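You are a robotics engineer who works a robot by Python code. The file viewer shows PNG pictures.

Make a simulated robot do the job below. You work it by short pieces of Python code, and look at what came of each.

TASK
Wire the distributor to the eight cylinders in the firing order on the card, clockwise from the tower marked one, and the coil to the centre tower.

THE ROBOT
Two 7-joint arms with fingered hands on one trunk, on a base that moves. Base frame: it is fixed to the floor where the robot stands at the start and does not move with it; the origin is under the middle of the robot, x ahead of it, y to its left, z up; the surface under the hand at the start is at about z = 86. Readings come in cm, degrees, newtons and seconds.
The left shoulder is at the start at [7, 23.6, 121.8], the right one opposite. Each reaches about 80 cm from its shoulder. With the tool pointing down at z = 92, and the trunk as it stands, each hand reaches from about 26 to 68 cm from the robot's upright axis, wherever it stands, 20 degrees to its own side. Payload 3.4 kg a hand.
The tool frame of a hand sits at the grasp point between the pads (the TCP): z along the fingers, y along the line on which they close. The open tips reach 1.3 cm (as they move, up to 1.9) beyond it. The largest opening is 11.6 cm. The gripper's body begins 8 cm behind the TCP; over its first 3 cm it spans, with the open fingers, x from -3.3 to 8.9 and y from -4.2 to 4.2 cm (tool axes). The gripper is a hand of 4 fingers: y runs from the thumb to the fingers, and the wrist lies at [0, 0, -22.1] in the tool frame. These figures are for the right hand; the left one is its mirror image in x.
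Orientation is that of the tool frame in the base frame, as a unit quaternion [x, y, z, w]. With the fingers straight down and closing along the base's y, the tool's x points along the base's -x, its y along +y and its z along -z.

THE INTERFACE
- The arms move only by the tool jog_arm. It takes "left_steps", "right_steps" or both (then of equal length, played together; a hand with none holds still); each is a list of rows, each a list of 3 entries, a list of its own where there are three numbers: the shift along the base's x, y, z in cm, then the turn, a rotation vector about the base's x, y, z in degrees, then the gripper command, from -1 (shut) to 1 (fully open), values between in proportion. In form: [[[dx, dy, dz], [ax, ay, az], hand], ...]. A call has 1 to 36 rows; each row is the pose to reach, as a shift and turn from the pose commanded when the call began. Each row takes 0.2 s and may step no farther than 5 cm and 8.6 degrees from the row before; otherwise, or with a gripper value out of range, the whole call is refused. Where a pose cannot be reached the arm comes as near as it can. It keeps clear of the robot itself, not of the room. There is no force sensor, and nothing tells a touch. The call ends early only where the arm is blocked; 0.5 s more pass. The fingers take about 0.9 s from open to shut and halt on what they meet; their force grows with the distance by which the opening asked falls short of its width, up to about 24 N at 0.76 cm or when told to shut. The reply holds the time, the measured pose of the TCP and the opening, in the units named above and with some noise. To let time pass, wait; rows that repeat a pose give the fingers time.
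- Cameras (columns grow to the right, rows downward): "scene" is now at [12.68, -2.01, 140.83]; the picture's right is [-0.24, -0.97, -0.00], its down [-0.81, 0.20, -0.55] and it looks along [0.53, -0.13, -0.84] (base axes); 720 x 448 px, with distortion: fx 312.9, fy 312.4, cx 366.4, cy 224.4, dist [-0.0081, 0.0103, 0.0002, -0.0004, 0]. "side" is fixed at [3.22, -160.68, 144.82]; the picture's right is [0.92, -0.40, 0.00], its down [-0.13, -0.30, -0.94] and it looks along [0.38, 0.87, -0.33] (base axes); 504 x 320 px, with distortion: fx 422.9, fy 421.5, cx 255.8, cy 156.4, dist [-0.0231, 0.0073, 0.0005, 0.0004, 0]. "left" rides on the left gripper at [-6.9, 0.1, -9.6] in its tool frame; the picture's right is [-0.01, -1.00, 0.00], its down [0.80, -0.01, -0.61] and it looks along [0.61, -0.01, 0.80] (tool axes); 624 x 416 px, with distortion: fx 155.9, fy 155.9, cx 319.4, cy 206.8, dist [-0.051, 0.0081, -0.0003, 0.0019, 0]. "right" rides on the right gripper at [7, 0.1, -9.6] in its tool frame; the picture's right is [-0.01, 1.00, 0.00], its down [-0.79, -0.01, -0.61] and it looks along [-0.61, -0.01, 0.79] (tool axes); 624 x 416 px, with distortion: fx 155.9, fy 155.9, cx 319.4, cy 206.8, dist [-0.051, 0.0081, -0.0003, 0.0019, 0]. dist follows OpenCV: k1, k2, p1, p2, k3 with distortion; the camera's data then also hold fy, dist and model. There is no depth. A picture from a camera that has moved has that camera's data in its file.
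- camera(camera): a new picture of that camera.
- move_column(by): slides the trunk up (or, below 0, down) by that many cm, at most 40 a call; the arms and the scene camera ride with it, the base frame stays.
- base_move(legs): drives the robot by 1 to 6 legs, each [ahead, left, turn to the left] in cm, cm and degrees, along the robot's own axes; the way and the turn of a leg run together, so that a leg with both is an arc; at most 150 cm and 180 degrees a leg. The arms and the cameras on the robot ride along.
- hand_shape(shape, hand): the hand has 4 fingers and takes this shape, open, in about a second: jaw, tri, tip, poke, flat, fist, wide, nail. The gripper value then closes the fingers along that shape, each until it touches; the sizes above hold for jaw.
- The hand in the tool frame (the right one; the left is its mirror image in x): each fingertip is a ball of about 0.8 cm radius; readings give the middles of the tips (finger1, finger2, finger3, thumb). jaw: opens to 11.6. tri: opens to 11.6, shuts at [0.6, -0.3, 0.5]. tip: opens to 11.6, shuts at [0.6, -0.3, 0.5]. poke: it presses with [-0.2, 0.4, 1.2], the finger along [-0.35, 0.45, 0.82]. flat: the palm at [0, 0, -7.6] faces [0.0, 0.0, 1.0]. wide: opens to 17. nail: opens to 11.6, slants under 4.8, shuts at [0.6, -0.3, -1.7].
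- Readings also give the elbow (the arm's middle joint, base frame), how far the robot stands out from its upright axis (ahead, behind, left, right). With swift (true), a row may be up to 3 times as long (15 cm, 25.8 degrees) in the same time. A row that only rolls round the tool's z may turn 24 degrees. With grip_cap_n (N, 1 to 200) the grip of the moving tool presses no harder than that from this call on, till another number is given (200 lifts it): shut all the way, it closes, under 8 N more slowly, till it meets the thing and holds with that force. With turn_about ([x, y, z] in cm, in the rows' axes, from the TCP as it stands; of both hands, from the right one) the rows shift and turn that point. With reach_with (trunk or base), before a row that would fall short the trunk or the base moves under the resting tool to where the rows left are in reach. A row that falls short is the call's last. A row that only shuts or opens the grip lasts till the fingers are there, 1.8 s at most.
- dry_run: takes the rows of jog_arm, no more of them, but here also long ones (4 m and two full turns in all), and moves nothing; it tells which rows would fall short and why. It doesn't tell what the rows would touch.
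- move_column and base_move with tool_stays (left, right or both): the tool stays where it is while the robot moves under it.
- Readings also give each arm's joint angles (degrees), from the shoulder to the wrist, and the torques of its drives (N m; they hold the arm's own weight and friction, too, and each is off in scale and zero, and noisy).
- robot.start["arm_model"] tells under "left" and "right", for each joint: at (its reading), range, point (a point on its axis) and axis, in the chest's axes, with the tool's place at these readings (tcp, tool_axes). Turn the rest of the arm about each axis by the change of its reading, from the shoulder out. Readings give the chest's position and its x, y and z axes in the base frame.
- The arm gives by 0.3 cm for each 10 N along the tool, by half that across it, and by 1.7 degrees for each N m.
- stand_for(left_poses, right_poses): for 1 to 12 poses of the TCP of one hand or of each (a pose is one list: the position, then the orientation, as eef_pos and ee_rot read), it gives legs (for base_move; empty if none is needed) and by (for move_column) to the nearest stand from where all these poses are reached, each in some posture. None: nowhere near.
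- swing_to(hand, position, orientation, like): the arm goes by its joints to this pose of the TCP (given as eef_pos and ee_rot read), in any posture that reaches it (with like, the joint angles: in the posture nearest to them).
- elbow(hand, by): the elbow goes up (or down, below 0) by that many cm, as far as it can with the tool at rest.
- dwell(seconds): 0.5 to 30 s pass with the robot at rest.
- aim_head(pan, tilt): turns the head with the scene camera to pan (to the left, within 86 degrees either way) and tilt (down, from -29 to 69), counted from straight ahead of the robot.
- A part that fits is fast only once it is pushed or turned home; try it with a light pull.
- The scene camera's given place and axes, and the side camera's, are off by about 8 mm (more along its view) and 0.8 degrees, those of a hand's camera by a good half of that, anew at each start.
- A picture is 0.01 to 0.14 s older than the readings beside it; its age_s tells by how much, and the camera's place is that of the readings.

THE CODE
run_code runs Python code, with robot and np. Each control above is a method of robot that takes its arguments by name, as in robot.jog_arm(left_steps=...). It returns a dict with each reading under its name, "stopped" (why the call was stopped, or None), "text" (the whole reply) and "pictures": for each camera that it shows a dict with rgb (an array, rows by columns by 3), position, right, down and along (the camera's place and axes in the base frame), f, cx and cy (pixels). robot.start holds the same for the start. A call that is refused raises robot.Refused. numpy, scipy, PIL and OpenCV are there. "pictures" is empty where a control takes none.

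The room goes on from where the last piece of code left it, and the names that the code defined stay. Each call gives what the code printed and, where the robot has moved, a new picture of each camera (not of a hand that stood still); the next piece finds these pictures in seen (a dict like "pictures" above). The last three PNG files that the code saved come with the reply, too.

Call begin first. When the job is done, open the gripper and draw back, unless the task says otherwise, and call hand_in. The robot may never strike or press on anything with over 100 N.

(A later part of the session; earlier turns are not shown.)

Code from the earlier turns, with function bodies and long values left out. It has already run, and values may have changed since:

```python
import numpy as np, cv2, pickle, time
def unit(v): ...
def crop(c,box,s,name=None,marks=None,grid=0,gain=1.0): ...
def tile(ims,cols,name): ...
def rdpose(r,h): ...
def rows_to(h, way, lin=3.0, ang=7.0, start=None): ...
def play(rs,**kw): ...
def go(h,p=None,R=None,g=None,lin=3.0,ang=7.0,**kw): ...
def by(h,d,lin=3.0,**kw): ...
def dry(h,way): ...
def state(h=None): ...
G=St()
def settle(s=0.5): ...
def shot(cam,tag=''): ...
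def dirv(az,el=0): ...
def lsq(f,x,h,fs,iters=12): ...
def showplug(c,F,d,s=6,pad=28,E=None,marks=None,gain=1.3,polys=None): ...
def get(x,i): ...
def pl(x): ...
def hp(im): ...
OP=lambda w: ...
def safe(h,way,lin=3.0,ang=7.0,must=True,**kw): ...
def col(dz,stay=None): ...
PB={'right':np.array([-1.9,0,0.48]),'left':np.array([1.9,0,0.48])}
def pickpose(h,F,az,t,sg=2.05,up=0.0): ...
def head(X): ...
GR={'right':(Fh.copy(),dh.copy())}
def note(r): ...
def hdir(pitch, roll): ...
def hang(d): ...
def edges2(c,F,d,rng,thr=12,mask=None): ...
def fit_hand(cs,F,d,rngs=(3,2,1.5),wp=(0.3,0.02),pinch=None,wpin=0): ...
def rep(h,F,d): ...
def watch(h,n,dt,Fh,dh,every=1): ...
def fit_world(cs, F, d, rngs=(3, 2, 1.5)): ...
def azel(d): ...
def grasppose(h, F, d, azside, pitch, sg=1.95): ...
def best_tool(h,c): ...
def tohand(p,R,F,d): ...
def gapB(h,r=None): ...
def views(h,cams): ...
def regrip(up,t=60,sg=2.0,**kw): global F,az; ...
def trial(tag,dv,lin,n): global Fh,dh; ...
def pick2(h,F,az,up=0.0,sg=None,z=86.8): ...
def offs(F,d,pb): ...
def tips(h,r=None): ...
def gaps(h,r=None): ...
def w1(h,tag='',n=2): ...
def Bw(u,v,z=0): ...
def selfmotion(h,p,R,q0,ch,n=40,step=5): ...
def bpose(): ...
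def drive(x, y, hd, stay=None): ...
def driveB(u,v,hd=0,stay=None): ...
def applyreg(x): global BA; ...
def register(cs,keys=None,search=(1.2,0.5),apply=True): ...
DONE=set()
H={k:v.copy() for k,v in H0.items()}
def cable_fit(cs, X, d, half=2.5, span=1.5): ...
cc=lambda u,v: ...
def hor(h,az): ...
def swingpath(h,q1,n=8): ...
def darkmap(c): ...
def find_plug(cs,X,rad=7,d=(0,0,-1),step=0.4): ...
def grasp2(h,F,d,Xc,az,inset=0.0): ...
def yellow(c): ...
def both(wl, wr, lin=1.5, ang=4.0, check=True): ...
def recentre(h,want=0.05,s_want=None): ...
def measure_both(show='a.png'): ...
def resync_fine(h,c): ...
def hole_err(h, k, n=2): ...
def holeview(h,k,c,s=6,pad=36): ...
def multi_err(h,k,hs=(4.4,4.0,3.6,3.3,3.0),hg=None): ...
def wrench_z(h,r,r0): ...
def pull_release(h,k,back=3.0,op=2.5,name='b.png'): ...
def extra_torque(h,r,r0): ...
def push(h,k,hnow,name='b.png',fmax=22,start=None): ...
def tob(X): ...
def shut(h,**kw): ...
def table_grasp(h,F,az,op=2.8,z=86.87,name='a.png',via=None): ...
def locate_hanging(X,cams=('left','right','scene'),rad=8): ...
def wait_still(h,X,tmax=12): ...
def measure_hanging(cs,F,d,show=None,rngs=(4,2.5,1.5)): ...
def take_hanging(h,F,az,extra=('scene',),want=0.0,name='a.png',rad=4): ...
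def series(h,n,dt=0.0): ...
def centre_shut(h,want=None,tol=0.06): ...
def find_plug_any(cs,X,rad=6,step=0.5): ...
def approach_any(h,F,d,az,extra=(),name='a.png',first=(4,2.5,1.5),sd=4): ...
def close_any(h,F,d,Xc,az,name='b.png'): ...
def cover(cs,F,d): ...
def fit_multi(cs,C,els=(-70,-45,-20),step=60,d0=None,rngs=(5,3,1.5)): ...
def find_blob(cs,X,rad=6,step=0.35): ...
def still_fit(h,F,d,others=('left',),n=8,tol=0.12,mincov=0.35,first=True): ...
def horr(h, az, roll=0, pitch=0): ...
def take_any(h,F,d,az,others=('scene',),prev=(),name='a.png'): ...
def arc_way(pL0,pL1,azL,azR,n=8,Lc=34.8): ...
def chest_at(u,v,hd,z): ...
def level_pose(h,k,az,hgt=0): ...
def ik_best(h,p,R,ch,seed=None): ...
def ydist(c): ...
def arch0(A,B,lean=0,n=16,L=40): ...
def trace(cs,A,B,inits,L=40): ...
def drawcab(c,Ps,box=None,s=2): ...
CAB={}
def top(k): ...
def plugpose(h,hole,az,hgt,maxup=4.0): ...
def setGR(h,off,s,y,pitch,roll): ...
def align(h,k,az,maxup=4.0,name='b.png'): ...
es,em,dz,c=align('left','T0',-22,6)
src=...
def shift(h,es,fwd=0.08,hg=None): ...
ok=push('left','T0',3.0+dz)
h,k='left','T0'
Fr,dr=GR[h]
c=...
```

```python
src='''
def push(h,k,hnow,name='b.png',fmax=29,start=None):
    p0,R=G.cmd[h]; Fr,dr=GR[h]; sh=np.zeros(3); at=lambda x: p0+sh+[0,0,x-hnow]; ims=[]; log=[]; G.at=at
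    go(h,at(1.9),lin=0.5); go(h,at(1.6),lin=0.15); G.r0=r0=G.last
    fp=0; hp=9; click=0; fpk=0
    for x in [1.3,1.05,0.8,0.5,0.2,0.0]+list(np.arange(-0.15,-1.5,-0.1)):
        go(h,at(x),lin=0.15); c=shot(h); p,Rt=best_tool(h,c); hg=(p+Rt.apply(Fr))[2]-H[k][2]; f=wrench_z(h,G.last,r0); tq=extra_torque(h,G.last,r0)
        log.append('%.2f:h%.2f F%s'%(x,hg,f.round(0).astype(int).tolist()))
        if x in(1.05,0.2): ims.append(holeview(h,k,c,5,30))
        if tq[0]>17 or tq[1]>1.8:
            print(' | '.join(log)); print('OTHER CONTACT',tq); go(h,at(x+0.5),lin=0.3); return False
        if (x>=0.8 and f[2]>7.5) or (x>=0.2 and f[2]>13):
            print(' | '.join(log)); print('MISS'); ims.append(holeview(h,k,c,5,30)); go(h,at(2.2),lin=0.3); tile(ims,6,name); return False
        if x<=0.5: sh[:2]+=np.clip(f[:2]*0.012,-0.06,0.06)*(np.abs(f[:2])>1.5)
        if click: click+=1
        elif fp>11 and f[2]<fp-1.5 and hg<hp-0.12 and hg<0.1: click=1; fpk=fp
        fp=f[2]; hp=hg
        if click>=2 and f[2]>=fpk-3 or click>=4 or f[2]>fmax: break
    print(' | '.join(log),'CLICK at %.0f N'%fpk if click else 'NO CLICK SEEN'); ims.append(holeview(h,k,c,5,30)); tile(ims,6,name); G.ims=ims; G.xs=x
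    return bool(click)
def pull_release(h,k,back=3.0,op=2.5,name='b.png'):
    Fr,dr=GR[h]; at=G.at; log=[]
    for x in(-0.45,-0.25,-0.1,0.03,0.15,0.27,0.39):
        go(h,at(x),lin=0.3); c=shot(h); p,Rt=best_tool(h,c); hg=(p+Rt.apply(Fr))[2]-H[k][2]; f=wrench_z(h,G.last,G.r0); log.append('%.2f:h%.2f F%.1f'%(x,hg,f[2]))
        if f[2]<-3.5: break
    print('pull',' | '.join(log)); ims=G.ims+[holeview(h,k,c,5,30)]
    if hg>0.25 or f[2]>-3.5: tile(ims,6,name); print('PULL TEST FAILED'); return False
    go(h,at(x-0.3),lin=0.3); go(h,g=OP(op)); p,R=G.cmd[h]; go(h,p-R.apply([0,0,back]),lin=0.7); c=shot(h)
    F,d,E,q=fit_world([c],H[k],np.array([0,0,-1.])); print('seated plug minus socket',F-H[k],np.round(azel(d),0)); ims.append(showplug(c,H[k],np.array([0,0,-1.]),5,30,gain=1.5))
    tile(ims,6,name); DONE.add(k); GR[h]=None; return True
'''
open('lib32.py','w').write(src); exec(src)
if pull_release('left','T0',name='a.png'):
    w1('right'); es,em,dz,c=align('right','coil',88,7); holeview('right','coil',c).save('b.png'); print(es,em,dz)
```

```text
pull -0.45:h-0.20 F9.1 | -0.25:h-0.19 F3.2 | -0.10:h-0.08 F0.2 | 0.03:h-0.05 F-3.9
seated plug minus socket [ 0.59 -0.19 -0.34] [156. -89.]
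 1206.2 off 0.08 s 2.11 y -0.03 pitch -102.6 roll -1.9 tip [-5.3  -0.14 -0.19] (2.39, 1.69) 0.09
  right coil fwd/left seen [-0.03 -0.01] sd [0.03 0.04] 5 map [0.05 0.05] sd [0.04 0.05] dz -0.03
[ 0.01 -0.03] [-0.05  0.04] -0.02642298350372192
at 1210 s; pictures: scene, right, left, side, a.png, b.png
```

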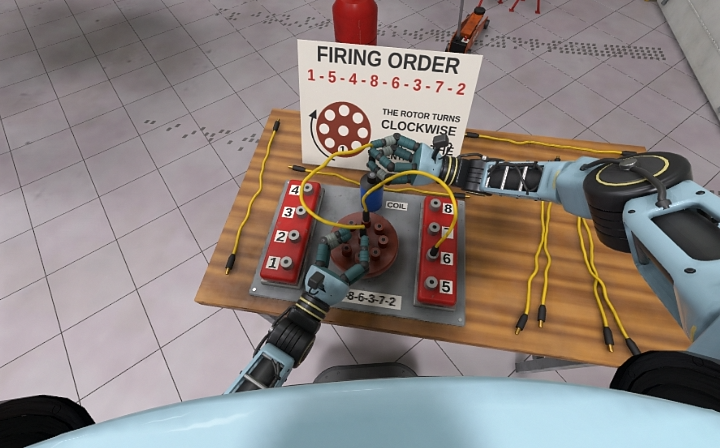

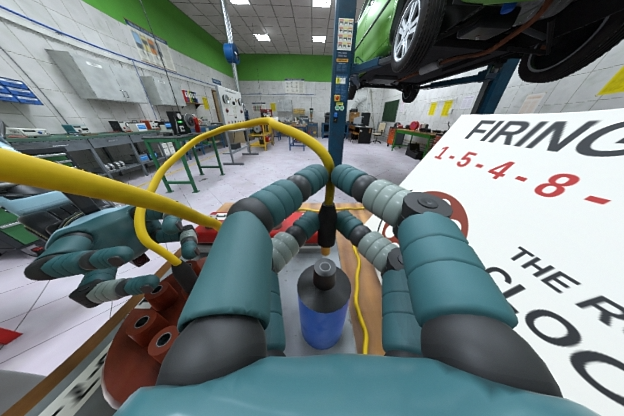

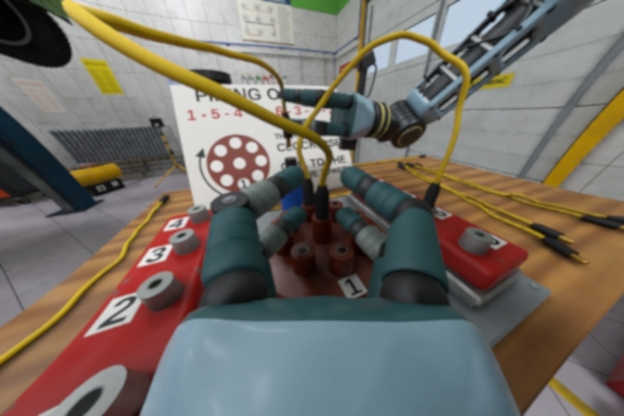

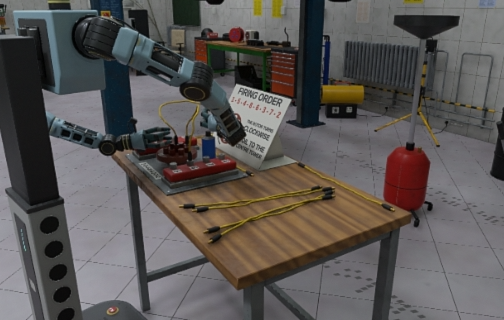

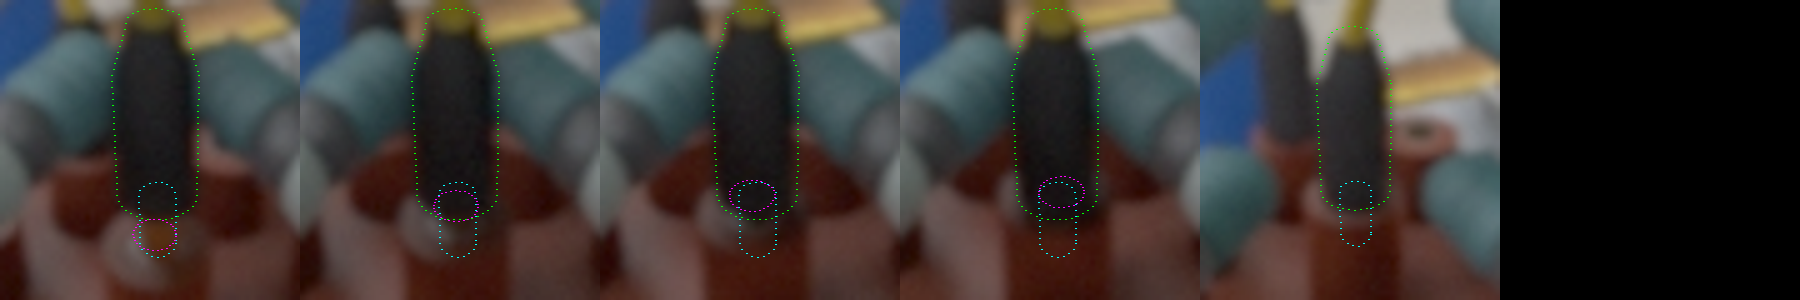

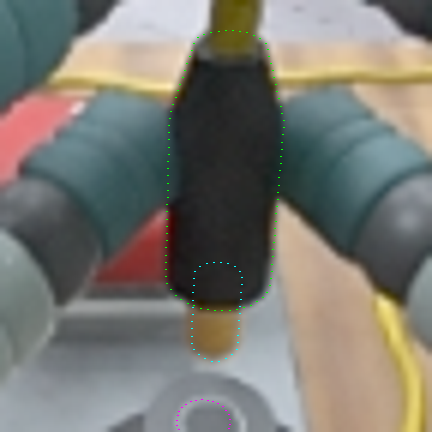

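```python
shift('right',es,0.02)
ok=push('right','coil',3.0+dz); print(ok,gaps('right'))
if ok: pull_release('right','coil')
```

```text
1.30:h1.33 F[0, 0, 0] | 1.05:h1.08 F[0, 0, 0] | 0.80:h0.82 F[0, 1, 3] | 0.50:h0.70 F[0, 0, 5] | 0.20:h0.42 F[0, 0, 5] | 0.00:h0.35 F[1, 0, 8] | -0.15:h0.25 F[1, 0, 11] | -0.25:h0.23 F[0, 0, 11] | -0.35:h0.11 F[1, 0, 13] | -0.45:h0.17 F[0, 0, 15] | -0.55:h-0.26 F[0, 0, 12] | -0.65:h-0.27 F[0, 0, 12] | -0.75:h-0.30 F[0, 0, 14] CLICK at 15 N
True (2.39, 1.69)
pull -0.45:h-0.26 F7.0 | -0.25:h-0.18 F2.2 | -0.10:h-0.15 F-2.4 | 0.03:h-0.15 F-5.9
seated plug minus socket [ 0.1  -0.04 -0.01] [-91. -86.]
at 1226 s; pictures: scene, right, side, b.png
```

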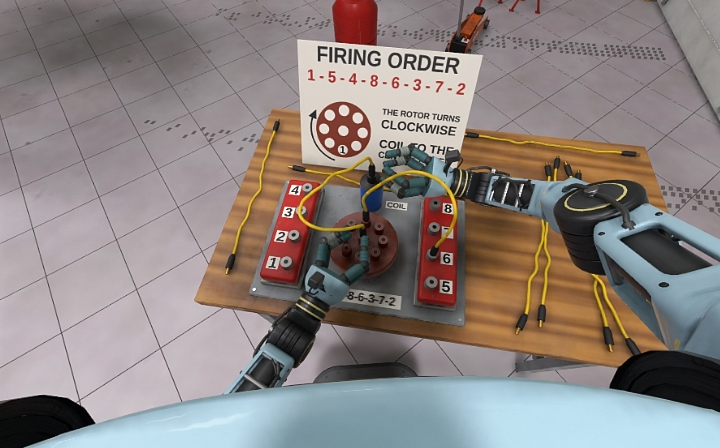

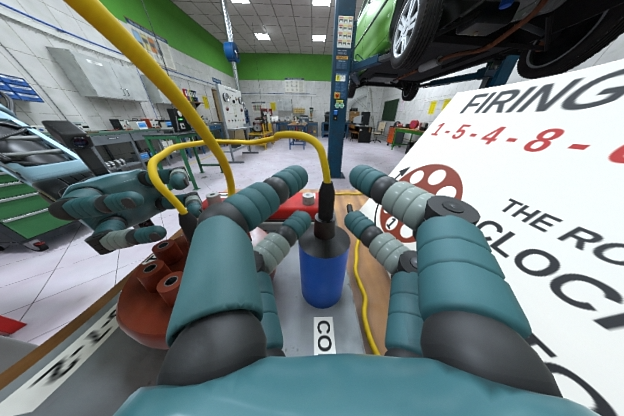

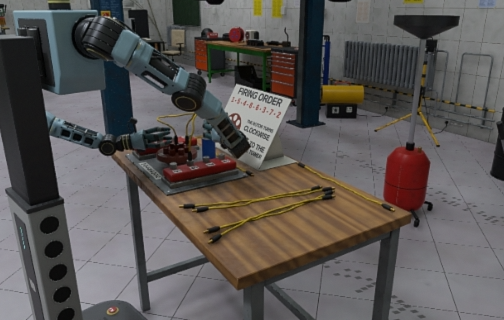

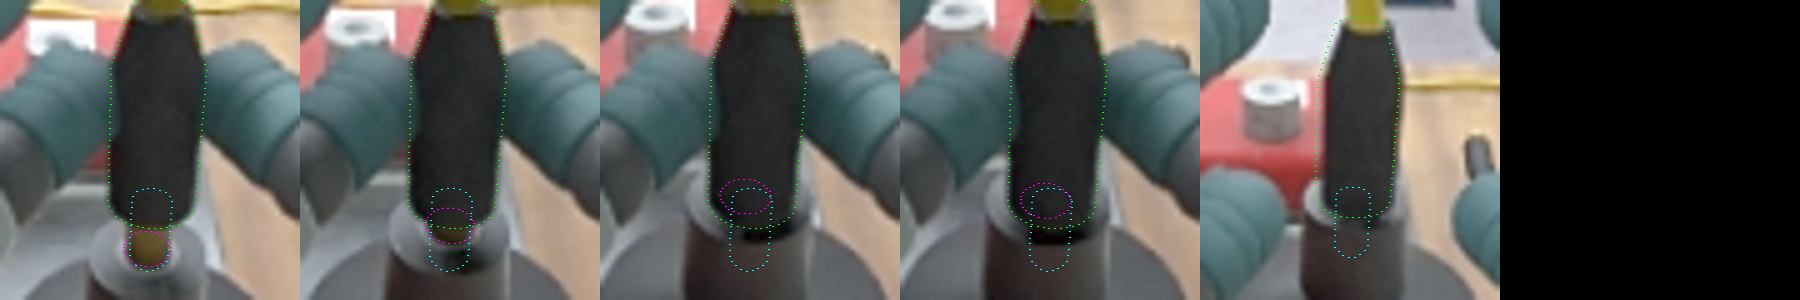

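```python
pR,RR=G.cmd['right']; pL,RL=G.cmd['left']
zr=unit(RR.apply([0,0,1])*[1,1,0]); zl=unit(RL.apply([0,0,1])*[1,1,0])
both([(pL-3*zl+[0,0,1],None),(pL-7*zl+[0,0,4],hor('left',-25))],[(pR-8*zr+[0,0,0.5],None,OP(1.5)),(pR-22*zr+[0,0,4],hor('right',80))],lin=1.5)
settle(); cs=[shot('scene'),shot('left'),shot('right')]
for n,(a,b,ls) in dict(i=('T0','coil',(50,75)),e=('T5','c6',(0,15))).items():
    P,cost=trace(cs,top(a),top(b),[arch0(top(a),top(b),l) for l in ls]); CAB[n]=P; print(n,cost,np.array([tob(x) for x in P]).round().astype(int).tolist())
tile([drawcab(c,list(CAB.values())) for c in cs],3,'a.png'); state()
```

```text
i 4.816033340885429 [[0, 0, 99], [-1, 0, 102], [-2, 1, 103], [-3, 3, 104], [-4, 6, 104], [-4, 8, 104], [-3, 11, 104], [-1, 12, 104], [2, 12, 104], [4, 11, 104], [6, 9, 104], [7, 8, 105], [9, 6, 105], [10, 4, 106], [12, 2, 106], [14, 0, 105], [14, 0, 102]]
e 4.0281731787928265 [[4, 0, 99], [5, 1, 101], [5, 0, 103], [6, -1, 105], [6, -3, 107], [7, -5, 109], [6, -7, 110], [6, -9, 112], [5, -11, 112], [4, -13, 112], [3, -15, 111], [1, -16, 109], [0, -17, 107], [-1, -17, 105], [-1, -16, 102], [-1, -15, 100], [-1, -15, 97]]
left p [ 28.19  -3.34 103.13] dcmd [ 0.02 -0.05 -0.12] dang [ 0.06 -0.17 -0.3 ] open 2.57 jaw J [-38.2, 23.2, -26.8, 113.6, -6.6, 20.5, 96.0] elb [-19.83, 9.95, 116.23]
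right p [ 54.62 -28.86 106.15] dcmd [-0.2  -0.09 -0.11] dang [ 0.12  0.23 -0.06] open 1.5 jaw J [64.2, 57.5, -120.8, 58.2, 33.4, 79.5, 127.3] elb [34.59, -53.74, 129.62]
t 1231.5 base [-1.71, -18.66, 20.7] chest [-1.43, -19.02, 138.11]
at 1232 s; pictures: scene, right, left, side, a.png
```

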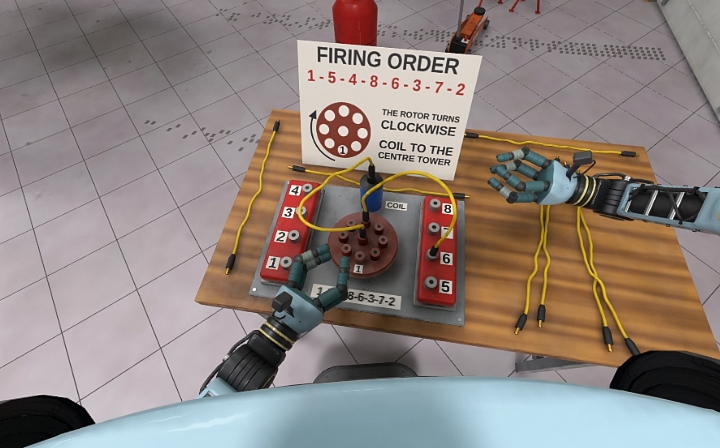

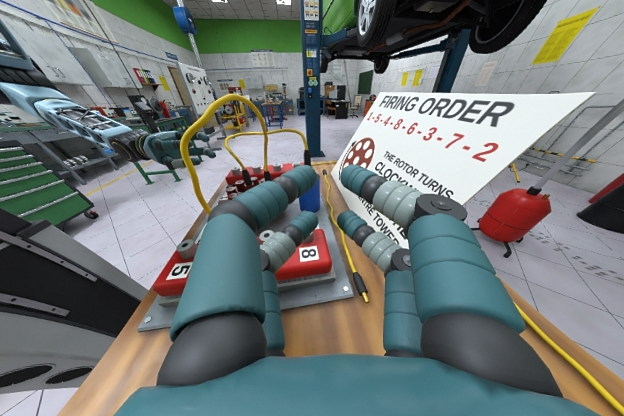

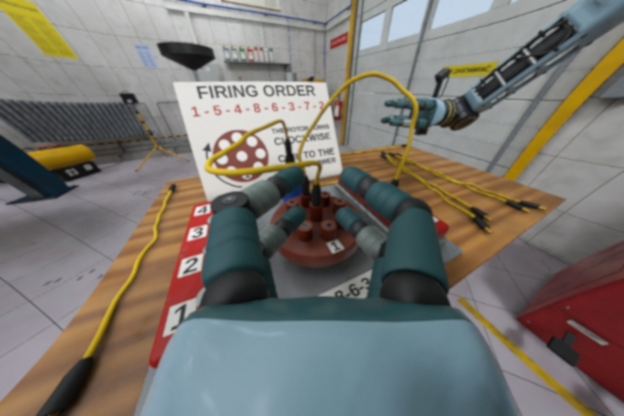

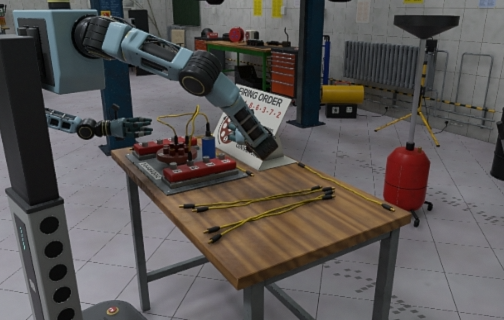

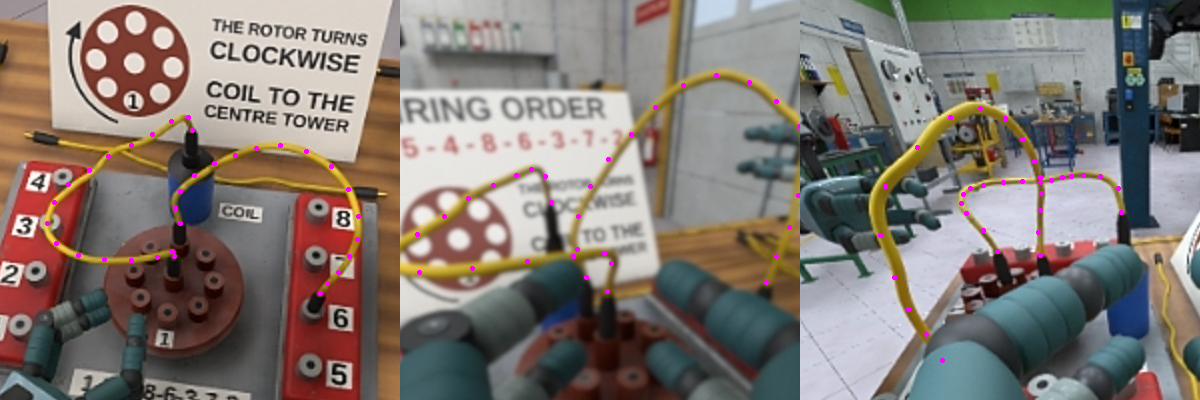

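```python
safe('left',[(Bw(-10,11,104),hor('left',-40),-1)],lin=1.5)
settle()
safe('left',[(Bw(-3,9,104.3),hor('left',-40),None),(Bw(3,6.5,106),hor('left',-45),None),(Bw(8,4.5,109),hor('left',-45),None)],lin=1.0); settle()
```

```text
at 1239 s; pictures: scene, left, side
```

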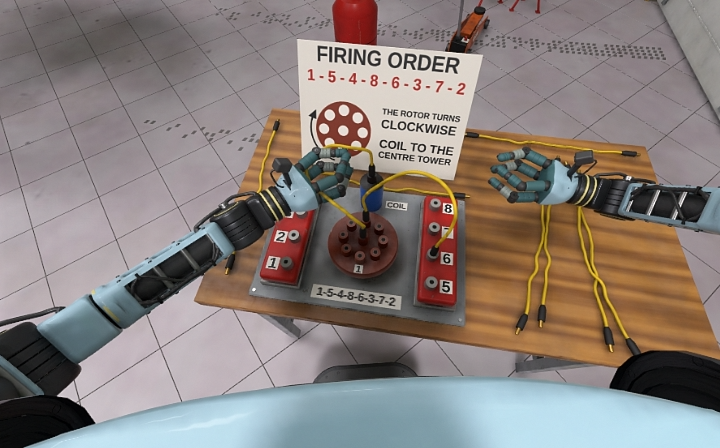

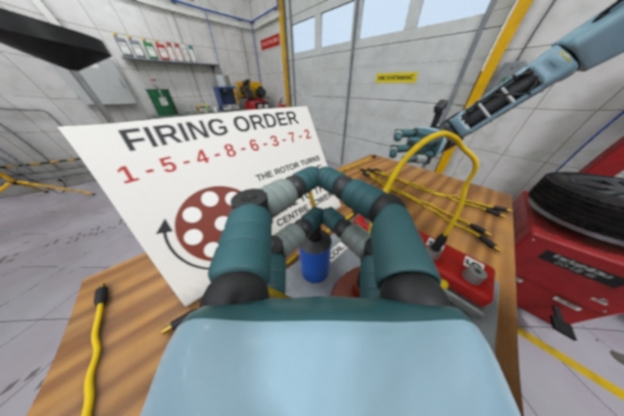

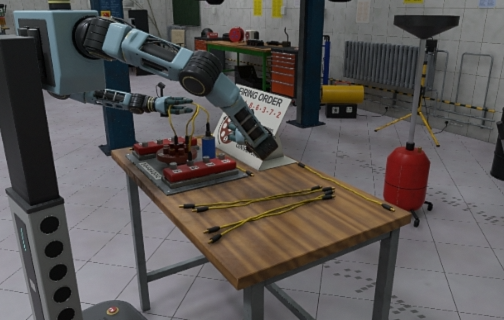

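```python
cs=[shot('scene'),shot('left'),shot('right'),shot('side')]
tile([crop(cs[0],(270,120,430,280),4,gain=1.2),crop(cs[1],(230,150,390,310),4,gain=1.2),crop(cs[2],(190,90,350,250),4,gain=1.2)],3,'a.png')
```

```text
at 1239 s; pictures: a.png
```

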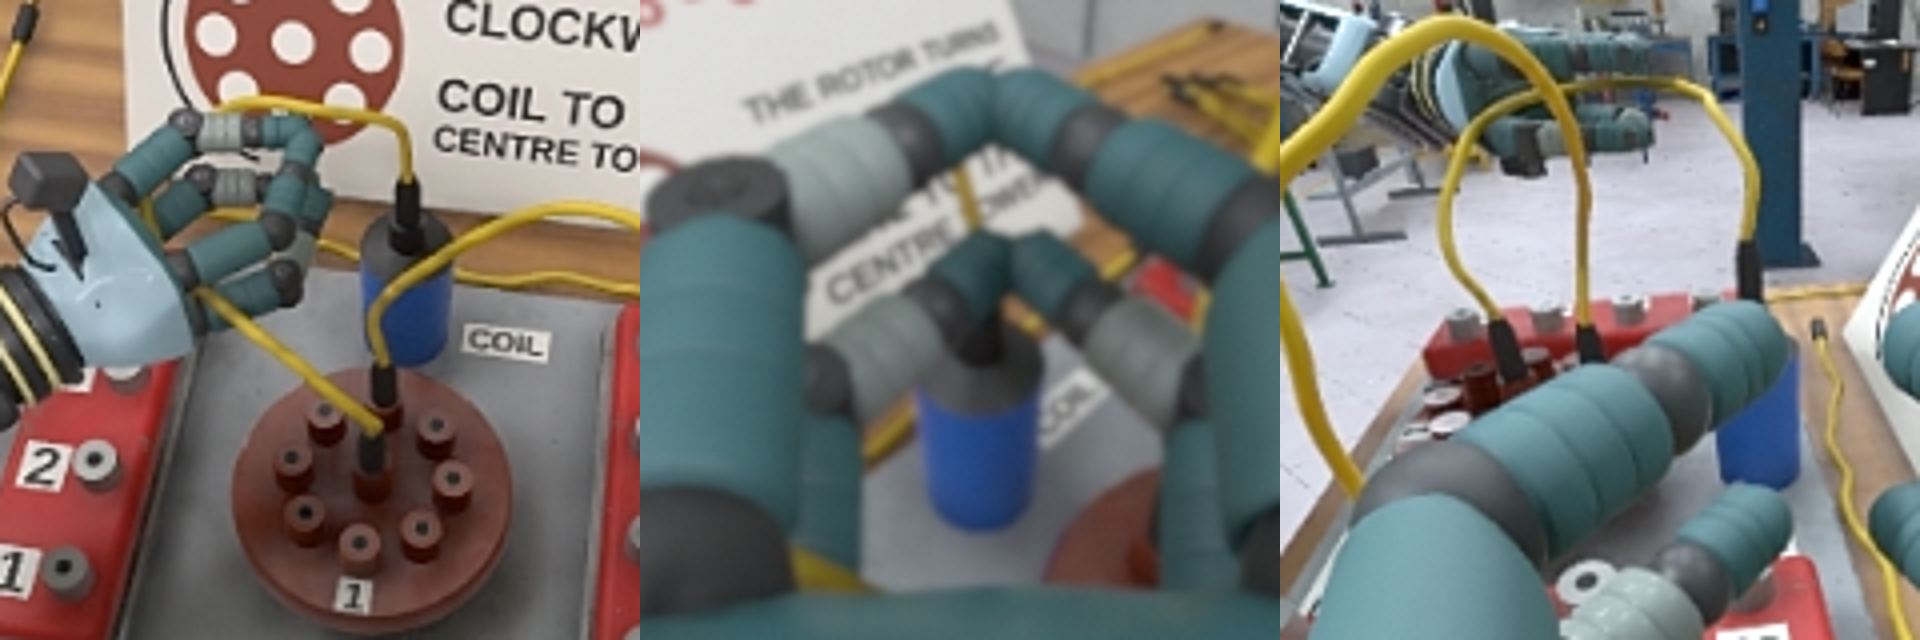

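```python
safe('left',[(Bw(11,0,114),None,None),(Bw(13,-5.5,116.5),None,None)],lin=0.8); settle()
cs=[shot('scene'),shot('right')]
ims=[crop(cs[0],(280,90,460,270),3,gain=1.2),crop(cs[1],(180,50,360,230),3,gain=1.2)]; tile(ims,3,'a.png')
```

```text
at 1244 s; pictures: scene, left, side, a.png
```

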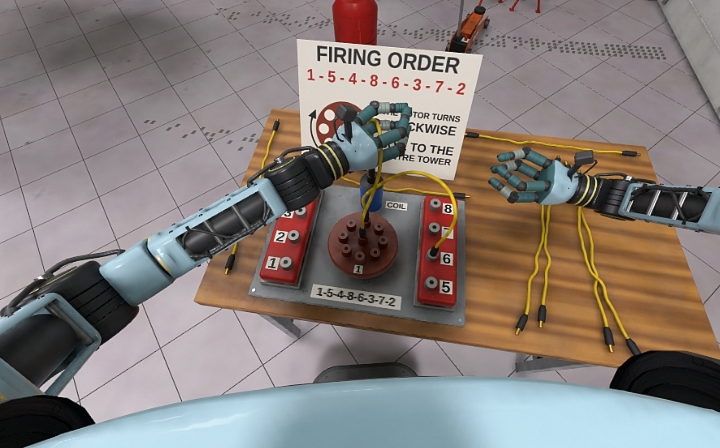

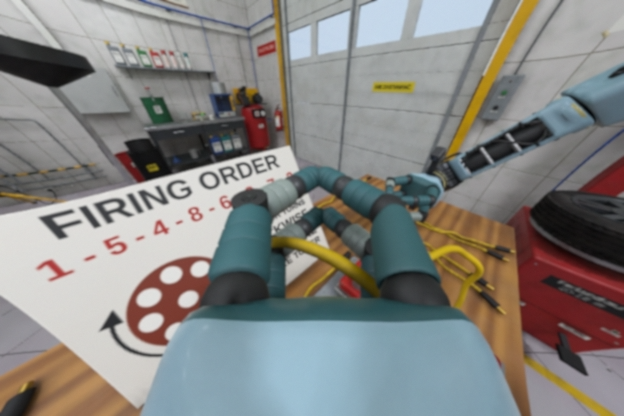

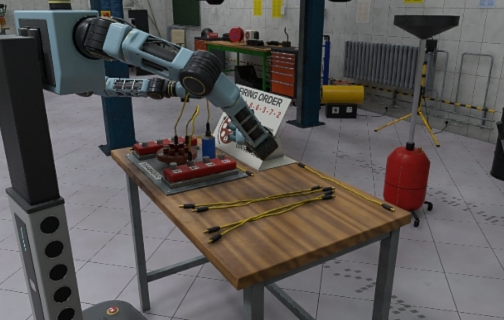

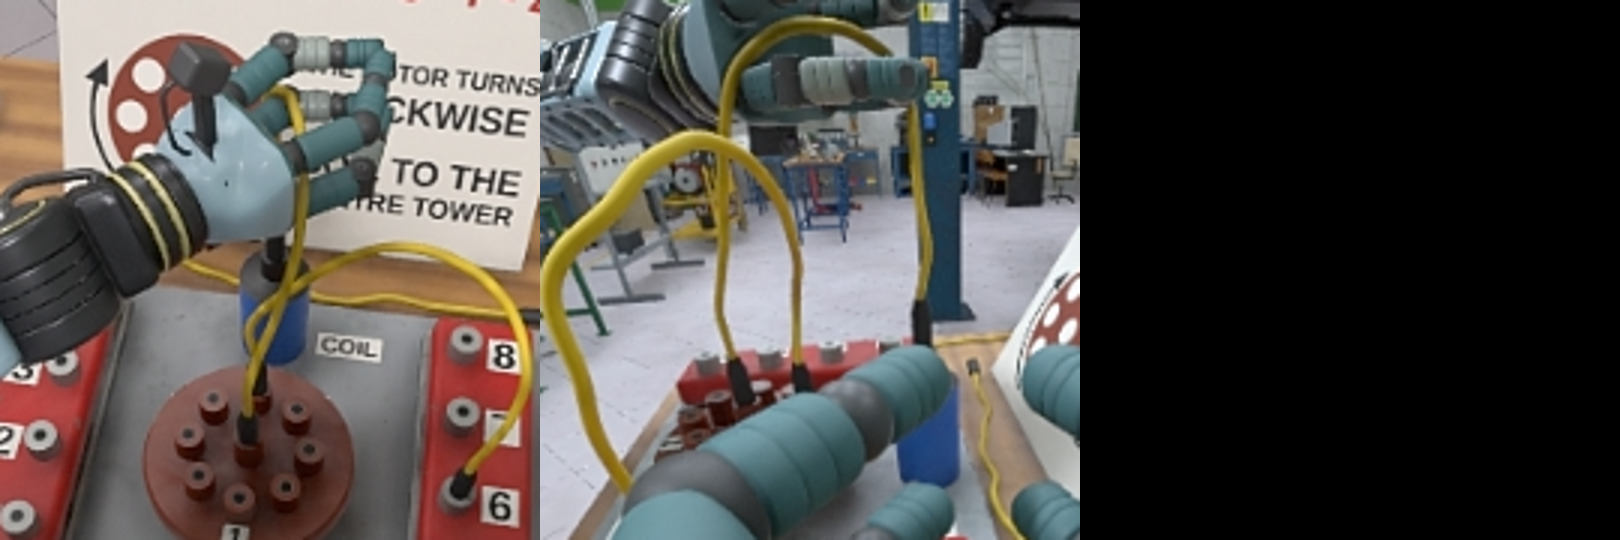

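```python
safe('left',[(Bw(10.5,-3,116),hor('left',-58),None),(Bw(7.5,3,116),hor('left',-62),None),(Bw(2,11,116),hor('left',-55),None)],lin=0.7,ang=2); settle(1.5)
cs=[shot('scene'),shot('left'),shot('right')]
for n,(a,b,ls) in dict(i=('T0','coil',(0,30,60))).items():
    P,cost=trace(cs,top(a),top(b),[arch0(top(a),top(b),l) for l in ls]); CAB[n]=P; print(n,cost,np.array([tob(x) for x in P]).round().astype(int).tolist())
tile([drawcab(c,list(CAB.values())) for c in cs],3,'a.png'); state()
```

```text
STOPPED: stopped in row 26 (left hand): the arm was blocked; the commanded pose is now the measured one
OFF left pos [ 42.93   0.1  114.54] want [ 38.47   5.6  116.  ] ang 8.1
time_s: 1250.0
left_eef_pos: [42.93, 0.1, 114.54]
left_ee_rot: [0.285, 0.617, -0.339, 0.651]
left_opening: 0.04
left_shape: jaw
left_fingertips: [[-1.85, 0.85, 0.35], [1.96, 0.72, 0.33], [1.9, -0.72, 0.38], [-1.91, -0.78, 0.42]]
left_joint angles: [37.3, 49.4, -68.4, 97.1, 0.0, 33.5, 144.5]
left_joint torques: [12.9, 5.94, 10.19, 4.42, 1.22, 1.17, -0.41]
left_elbow: [1.55, 28.04, 123.07]
right_eef_pos: [54.84, -28.92, 106.11]
right_ee_rot: [0.505, 0.493, 0.504, -0.497]
right_opening: 1.5
right_shape: jaw
right_fingertips: [[1.73, 1.49, 0.5], [-1.9, 1.54, 0.52], [-1.87, -1.46, 0.4], [1.86, -1.5
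Traceback (most recent call last):
  File "code130", line 1, in <module>
    safe('left',[(Bw(10.5,-3,116),hor('left',-58),None),(Bw(7.5,3,116),hor('left',-62),None),(Bw(2,11,116),hor('left',-55),None)],lin=0.7,ang=2); settle(1.5)
    ~~~~^^^^^^^^^^^^^^^^^^^^^^^^^^^^^^^^^^^^^^^^^^^^^^^^^^^^^^^^^^^^^^^^^^^^^^^^^^^^^^^^^^^^^^^^^^^^^^^^^^^^^^^^^^^^^^^^^^^^^^^^^^^^^^^^^^^^^^^^
RuntimeError: move fell short
at 1250 s; pictures: scene, left, side
```

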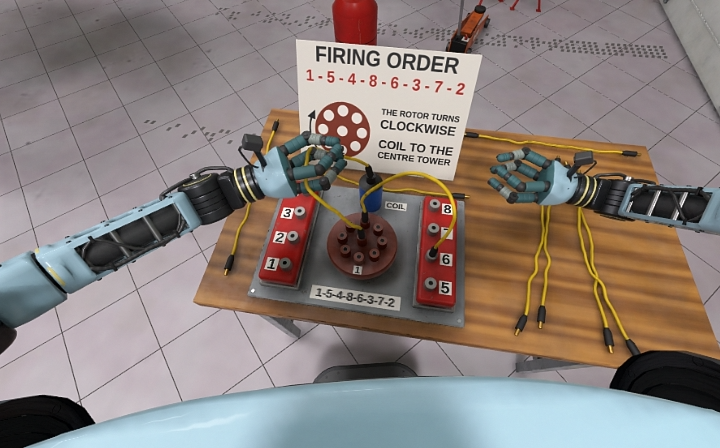

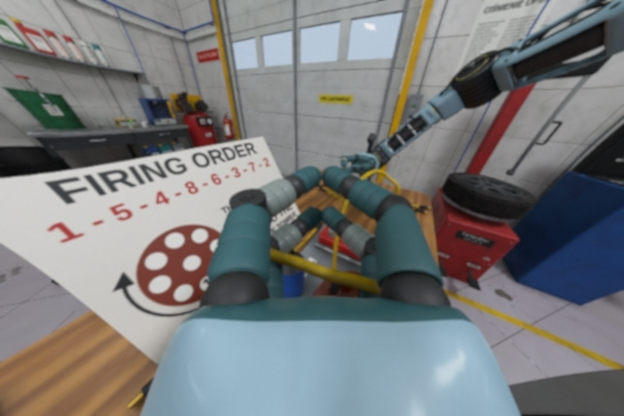

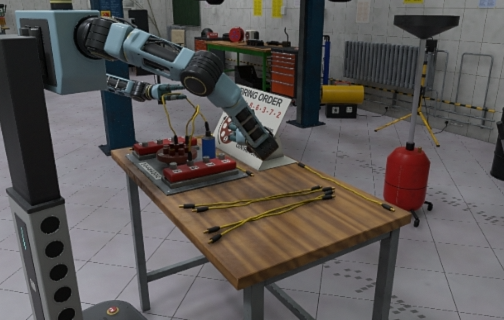

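```python
rb=G.last; print(tob(G.cmd['left'][0]),G.cmd['left'][1].apply([0,0,1]))
safe('left',[(Bw(9,0,112),hor('left',-60),None)],lin=0.8,ang=2); settle(); print('force before', wrench_z('left',rb,G.last)); state('left')
cs=[shot('scene'),shot('right')]
dn=np.array([0,0,-1.])
tile([showplug(c,H[k],dn,9,18,gain=1.5) for c in cs for k in('T0','T5','coil')],3,'a.png')
ims=[crop(cs[0],(280,90,460,270),3,gain=1.2),crop(cs[1],(180,50,360,230),3,gain=1.2)]; tile(ims,2,'b.png')
```

```text
[  5.57   4.88 114.54] [ 0.61 -0.79  0.08]
force before [  6.68 -11.25  -9.35]
left p [ 46.91  -3.82 111.92] dcmd [-0.16  0.38 -0.08] dang [1.59 0.14 0.9 ] open 0.03 jaw J [42.9, 39.5, -73.7, 90.7, -4.4, 24.2, 144.6] elb [6.08, 25.76, 121.59]
t 1252.9 base [-1.71, -18.66, 20.7] chest [-1.15, -19.02, 137.93]
at 1253 s; pictures: scene, left, side, a.png, b.png
```

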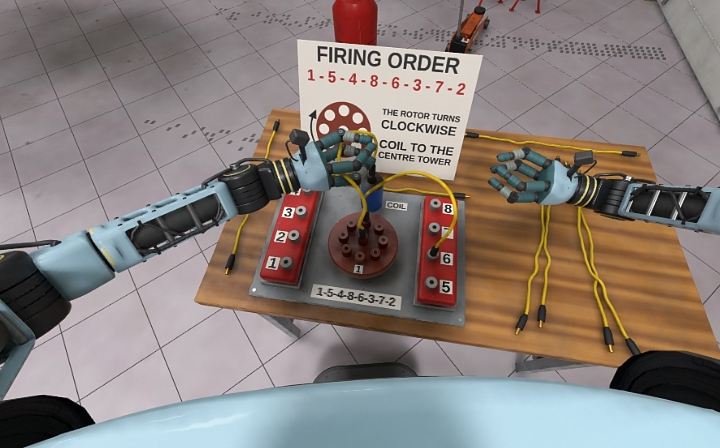

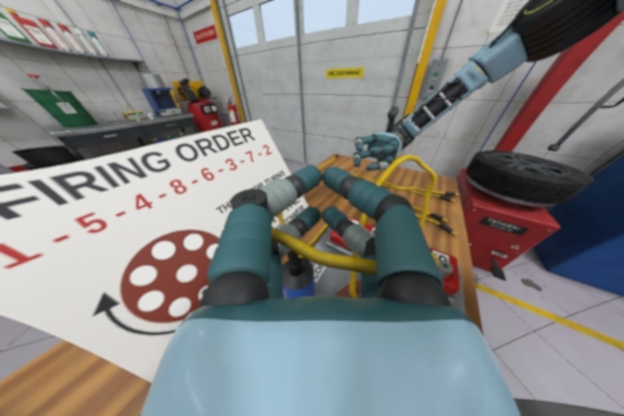

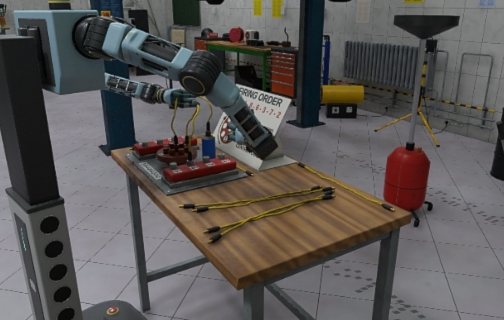

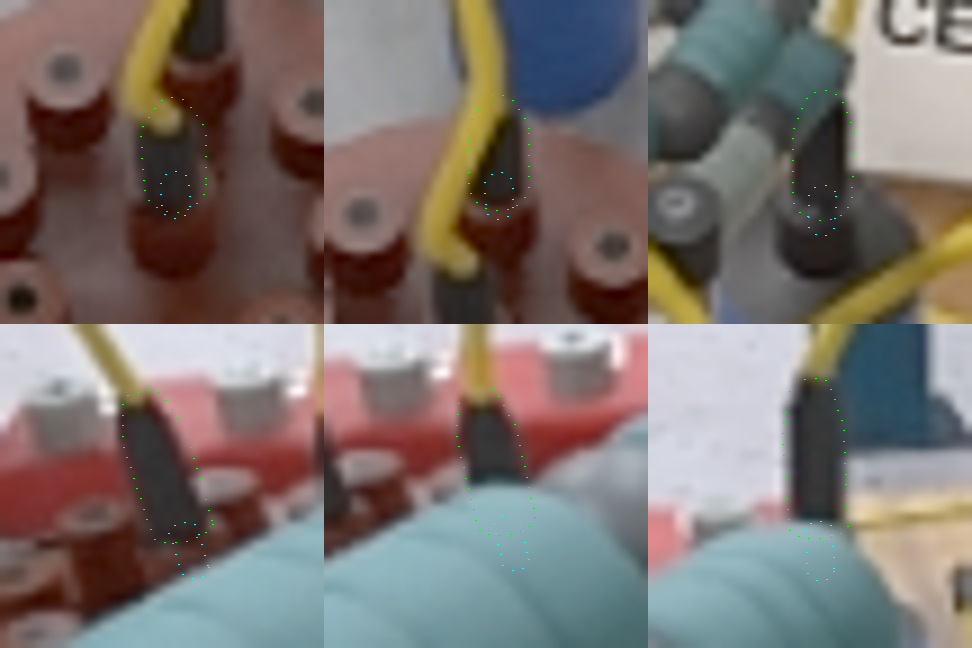

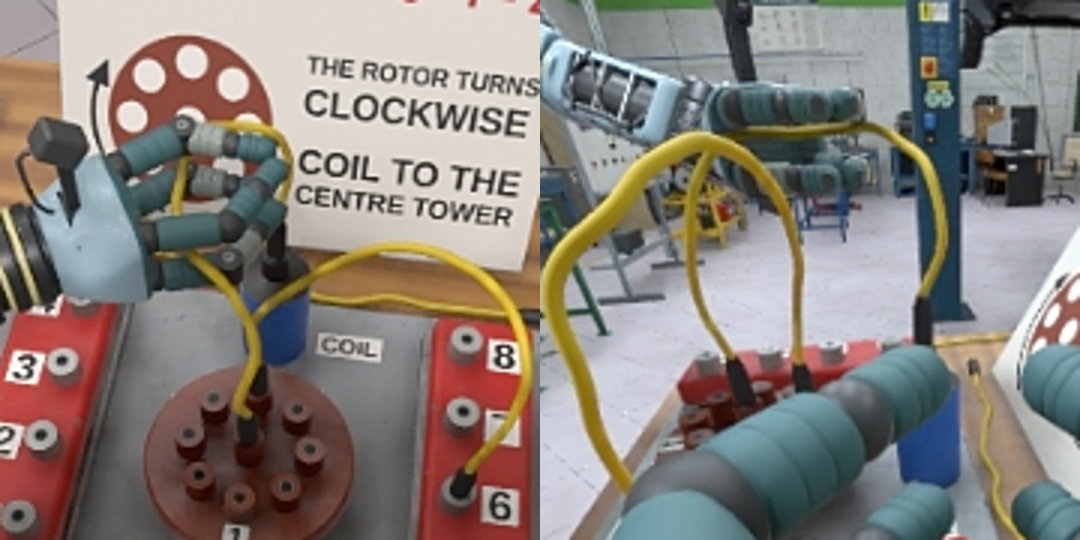

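```python
src='''
def guarded(h,way,step=1.0,fmax=4.0,ang=3.0,verbose=True):
    # step along the way; stop if the estimated force on the hand jumps
    rows=rows_to(h,way,step,ang); prev=[]; log=[]
    for i,(p,R,g) in enumerate(rows):
        p0,R0=G.cmd[h]; play({h:[(p,R,g)]}); r=G.last; prev.append(r)
        if len(prev)>=2:
            f=wrench_z(h,r,prev[max(0,len(prev)-3)]); pp,RR=rdpose(r,h); log.append(round(float(np.linalg.norm(f)),1))
            if np.linalg.norm(f)>fmax:
                print('GUARD',i,f,log); go(h,p0,R0,lin=step); return False
    if verbose: print('guard ok',log)
    return True
'''
open('lib33.py','w').write(src); exec(src)
resync_fine('left',shot('left')); go('left',Bw(9,0,110.5),hor('left',-60),lin=0.7,ang=2)
p,R=G.cmd['left']; z=R.apply([0,0,1])
guarded('left',[(p-5*z,None,None)],1.0,5); cs=[shot('scene'),shot('right')]
ims=[crop(cs[0],(280,90,460,270),3,gain=1.2),crop(cs[1],(180,50,360,230),3,gain=1.2)]; tile(ims,2,'b.png')
```

```text
guard ok [0.6, 2.7, 0.9, 1.7]
at 1258 s; pictures: scene, left, side, b.png
```

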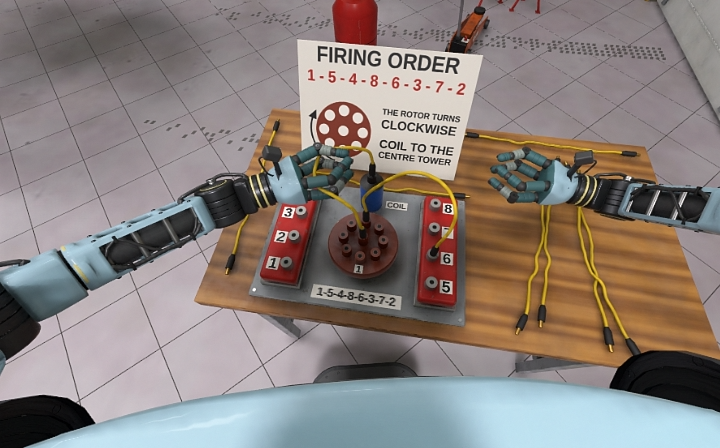

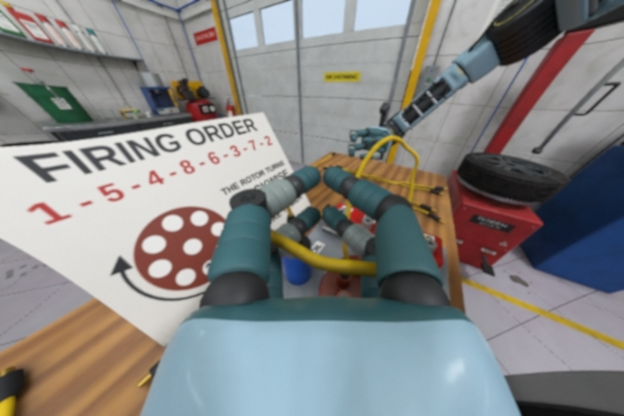

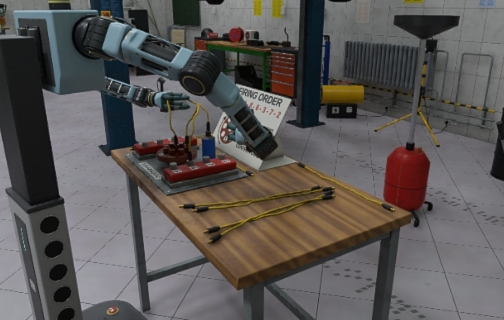

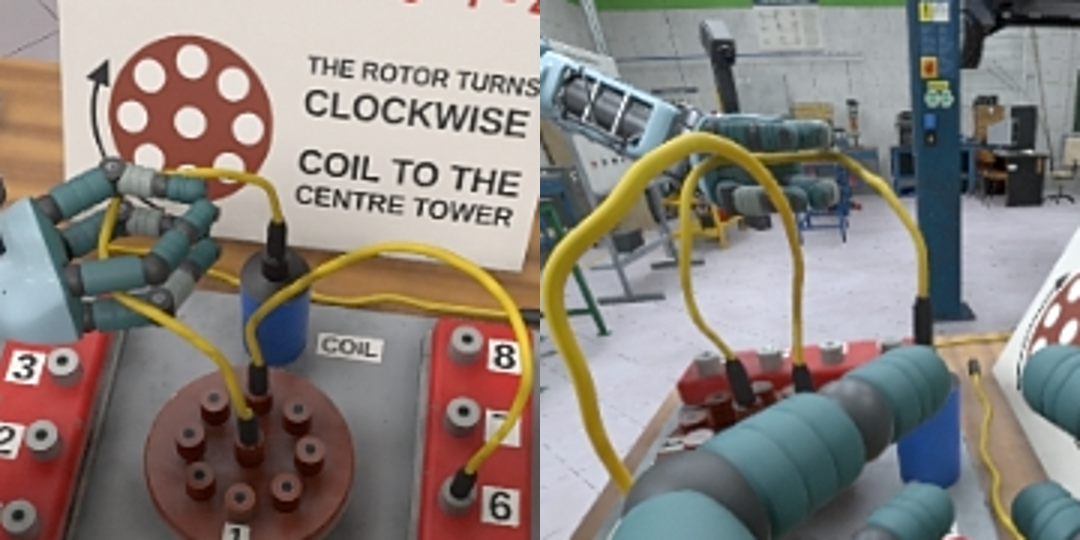

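```python
def at_pt(X,R,back=6): return X+R.apply([0,0,back])
w=[]
for X,az,pt in((Bw(5,6,112),-62,25),(Bw(6.5,3,113),-68,45),(Bw(7,1.5,113.5),-72,62)):
    R=horr('left',az,0,pt); w.append((at_pt(X,R),R,None))
print(dry('left',[(a,b,-1) for a,b,c in w])[:300])
safe('left',w,lin=1.0,ang=3); settle(); state('left')
cs=[shot('scene'),shot('right')]
ims=[crop(cs[0],(280,90,460,270),3,gain=1.2),crop(cs[1],(180,50,360,230),3,gain=1.2)]; tile(ims,2,'b.png')
```

```text
left hand would fall short: row 3 (row 3: joint 3, 7 at its end (1 is at the shoulder); short by 0.4 cm and 14.0 degrees; another posture of the arm reaches the last pose; with reach_with the robot looks for a place from which the rows are in reach)
left fingertips at the last pose, as now bent (bas
NOT REACHABLE: left hand would fall short: row 3 (row 3: joint 3, 7 at its end (1 is at the shoulder); short by 0.4 cm and 14.0 degrees; another posture of the arm reaches the last pose; with reach_with the robot looks for a place from which the rows are in reach)
Traceback (most recent call last):
  File "code133", line 6, in <module>
    safe('left',w,lin=1.0,ang=3); settle(); state('left')
    ~~~~^^^^^^^^^^^^^^^^^^^^^^^^
RuntimeError: not reachable
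at 1258 s; pictures: scene, side
```

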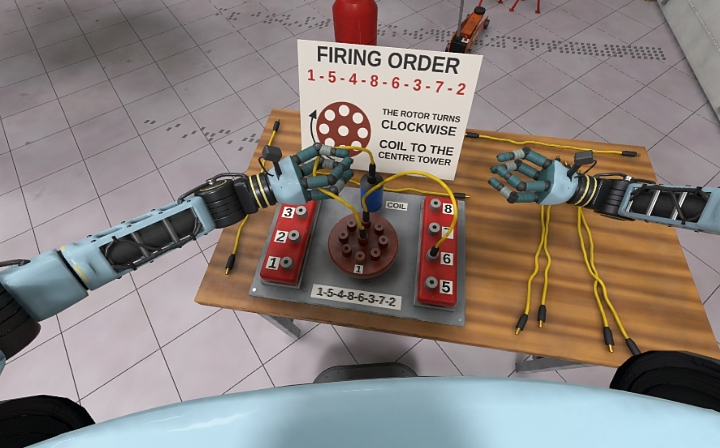

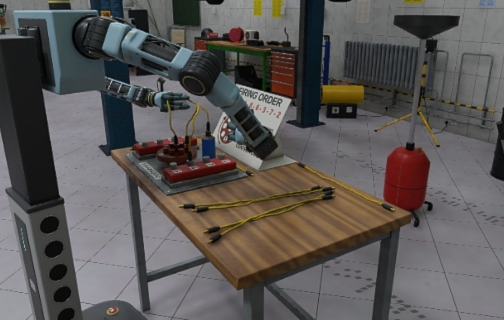

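```python
w=[]
for X,az,pt in((Bw(4.5,7,111.5),-60,25),(Bw(6,4,112),-62,46)):
    R=horr('left',az,0,pt); w.append((at_pt(X,R),R,None))
p,R=w[-1][:2]
print(dry('left',[(a,b,-1) for a,b,c in w]+[(p-R.apply([0,0,12]),R,-1)])[:300])
safe('left',w,lin=1.0,ang=3); settle(); state('left')
cs=[shot('scene'),shot('right')]
ims=[crop(cs[0],(280,90,460,270),3,gain=1.2),crop(cs[1],(180,50,360,230),3,gain=1.2)]; tile(ims,2,'b.png')
```

```text
left hand would fall short: row 3 (row 3: joint 3, 7 at its end (1 is at the shoulder); short by 6.1 cm and 1.0 degrees; another posture of the arm reaches the last pose; with reach_with the robot looks for a place from which the rows are in reach)
left fingertips at the last pose, as now bent (base
left p [ 46.11  -4.19 107.68] dcmd [ 0.12 -0.15 -0.  ] dang [0.32 0.   0.15] open 0.0 jaw J [110.9, 16.7, -142.9, 98.0, 18.8, 7.6, 173.6] elb [18.46, 20.49, 145.4]
t 1262.6 base [-1.71, -18.66, 20.7] chest [-1.25, -19.03, 137.67]
at 1263 s; pictures: scene, right, left, side, b.png
```

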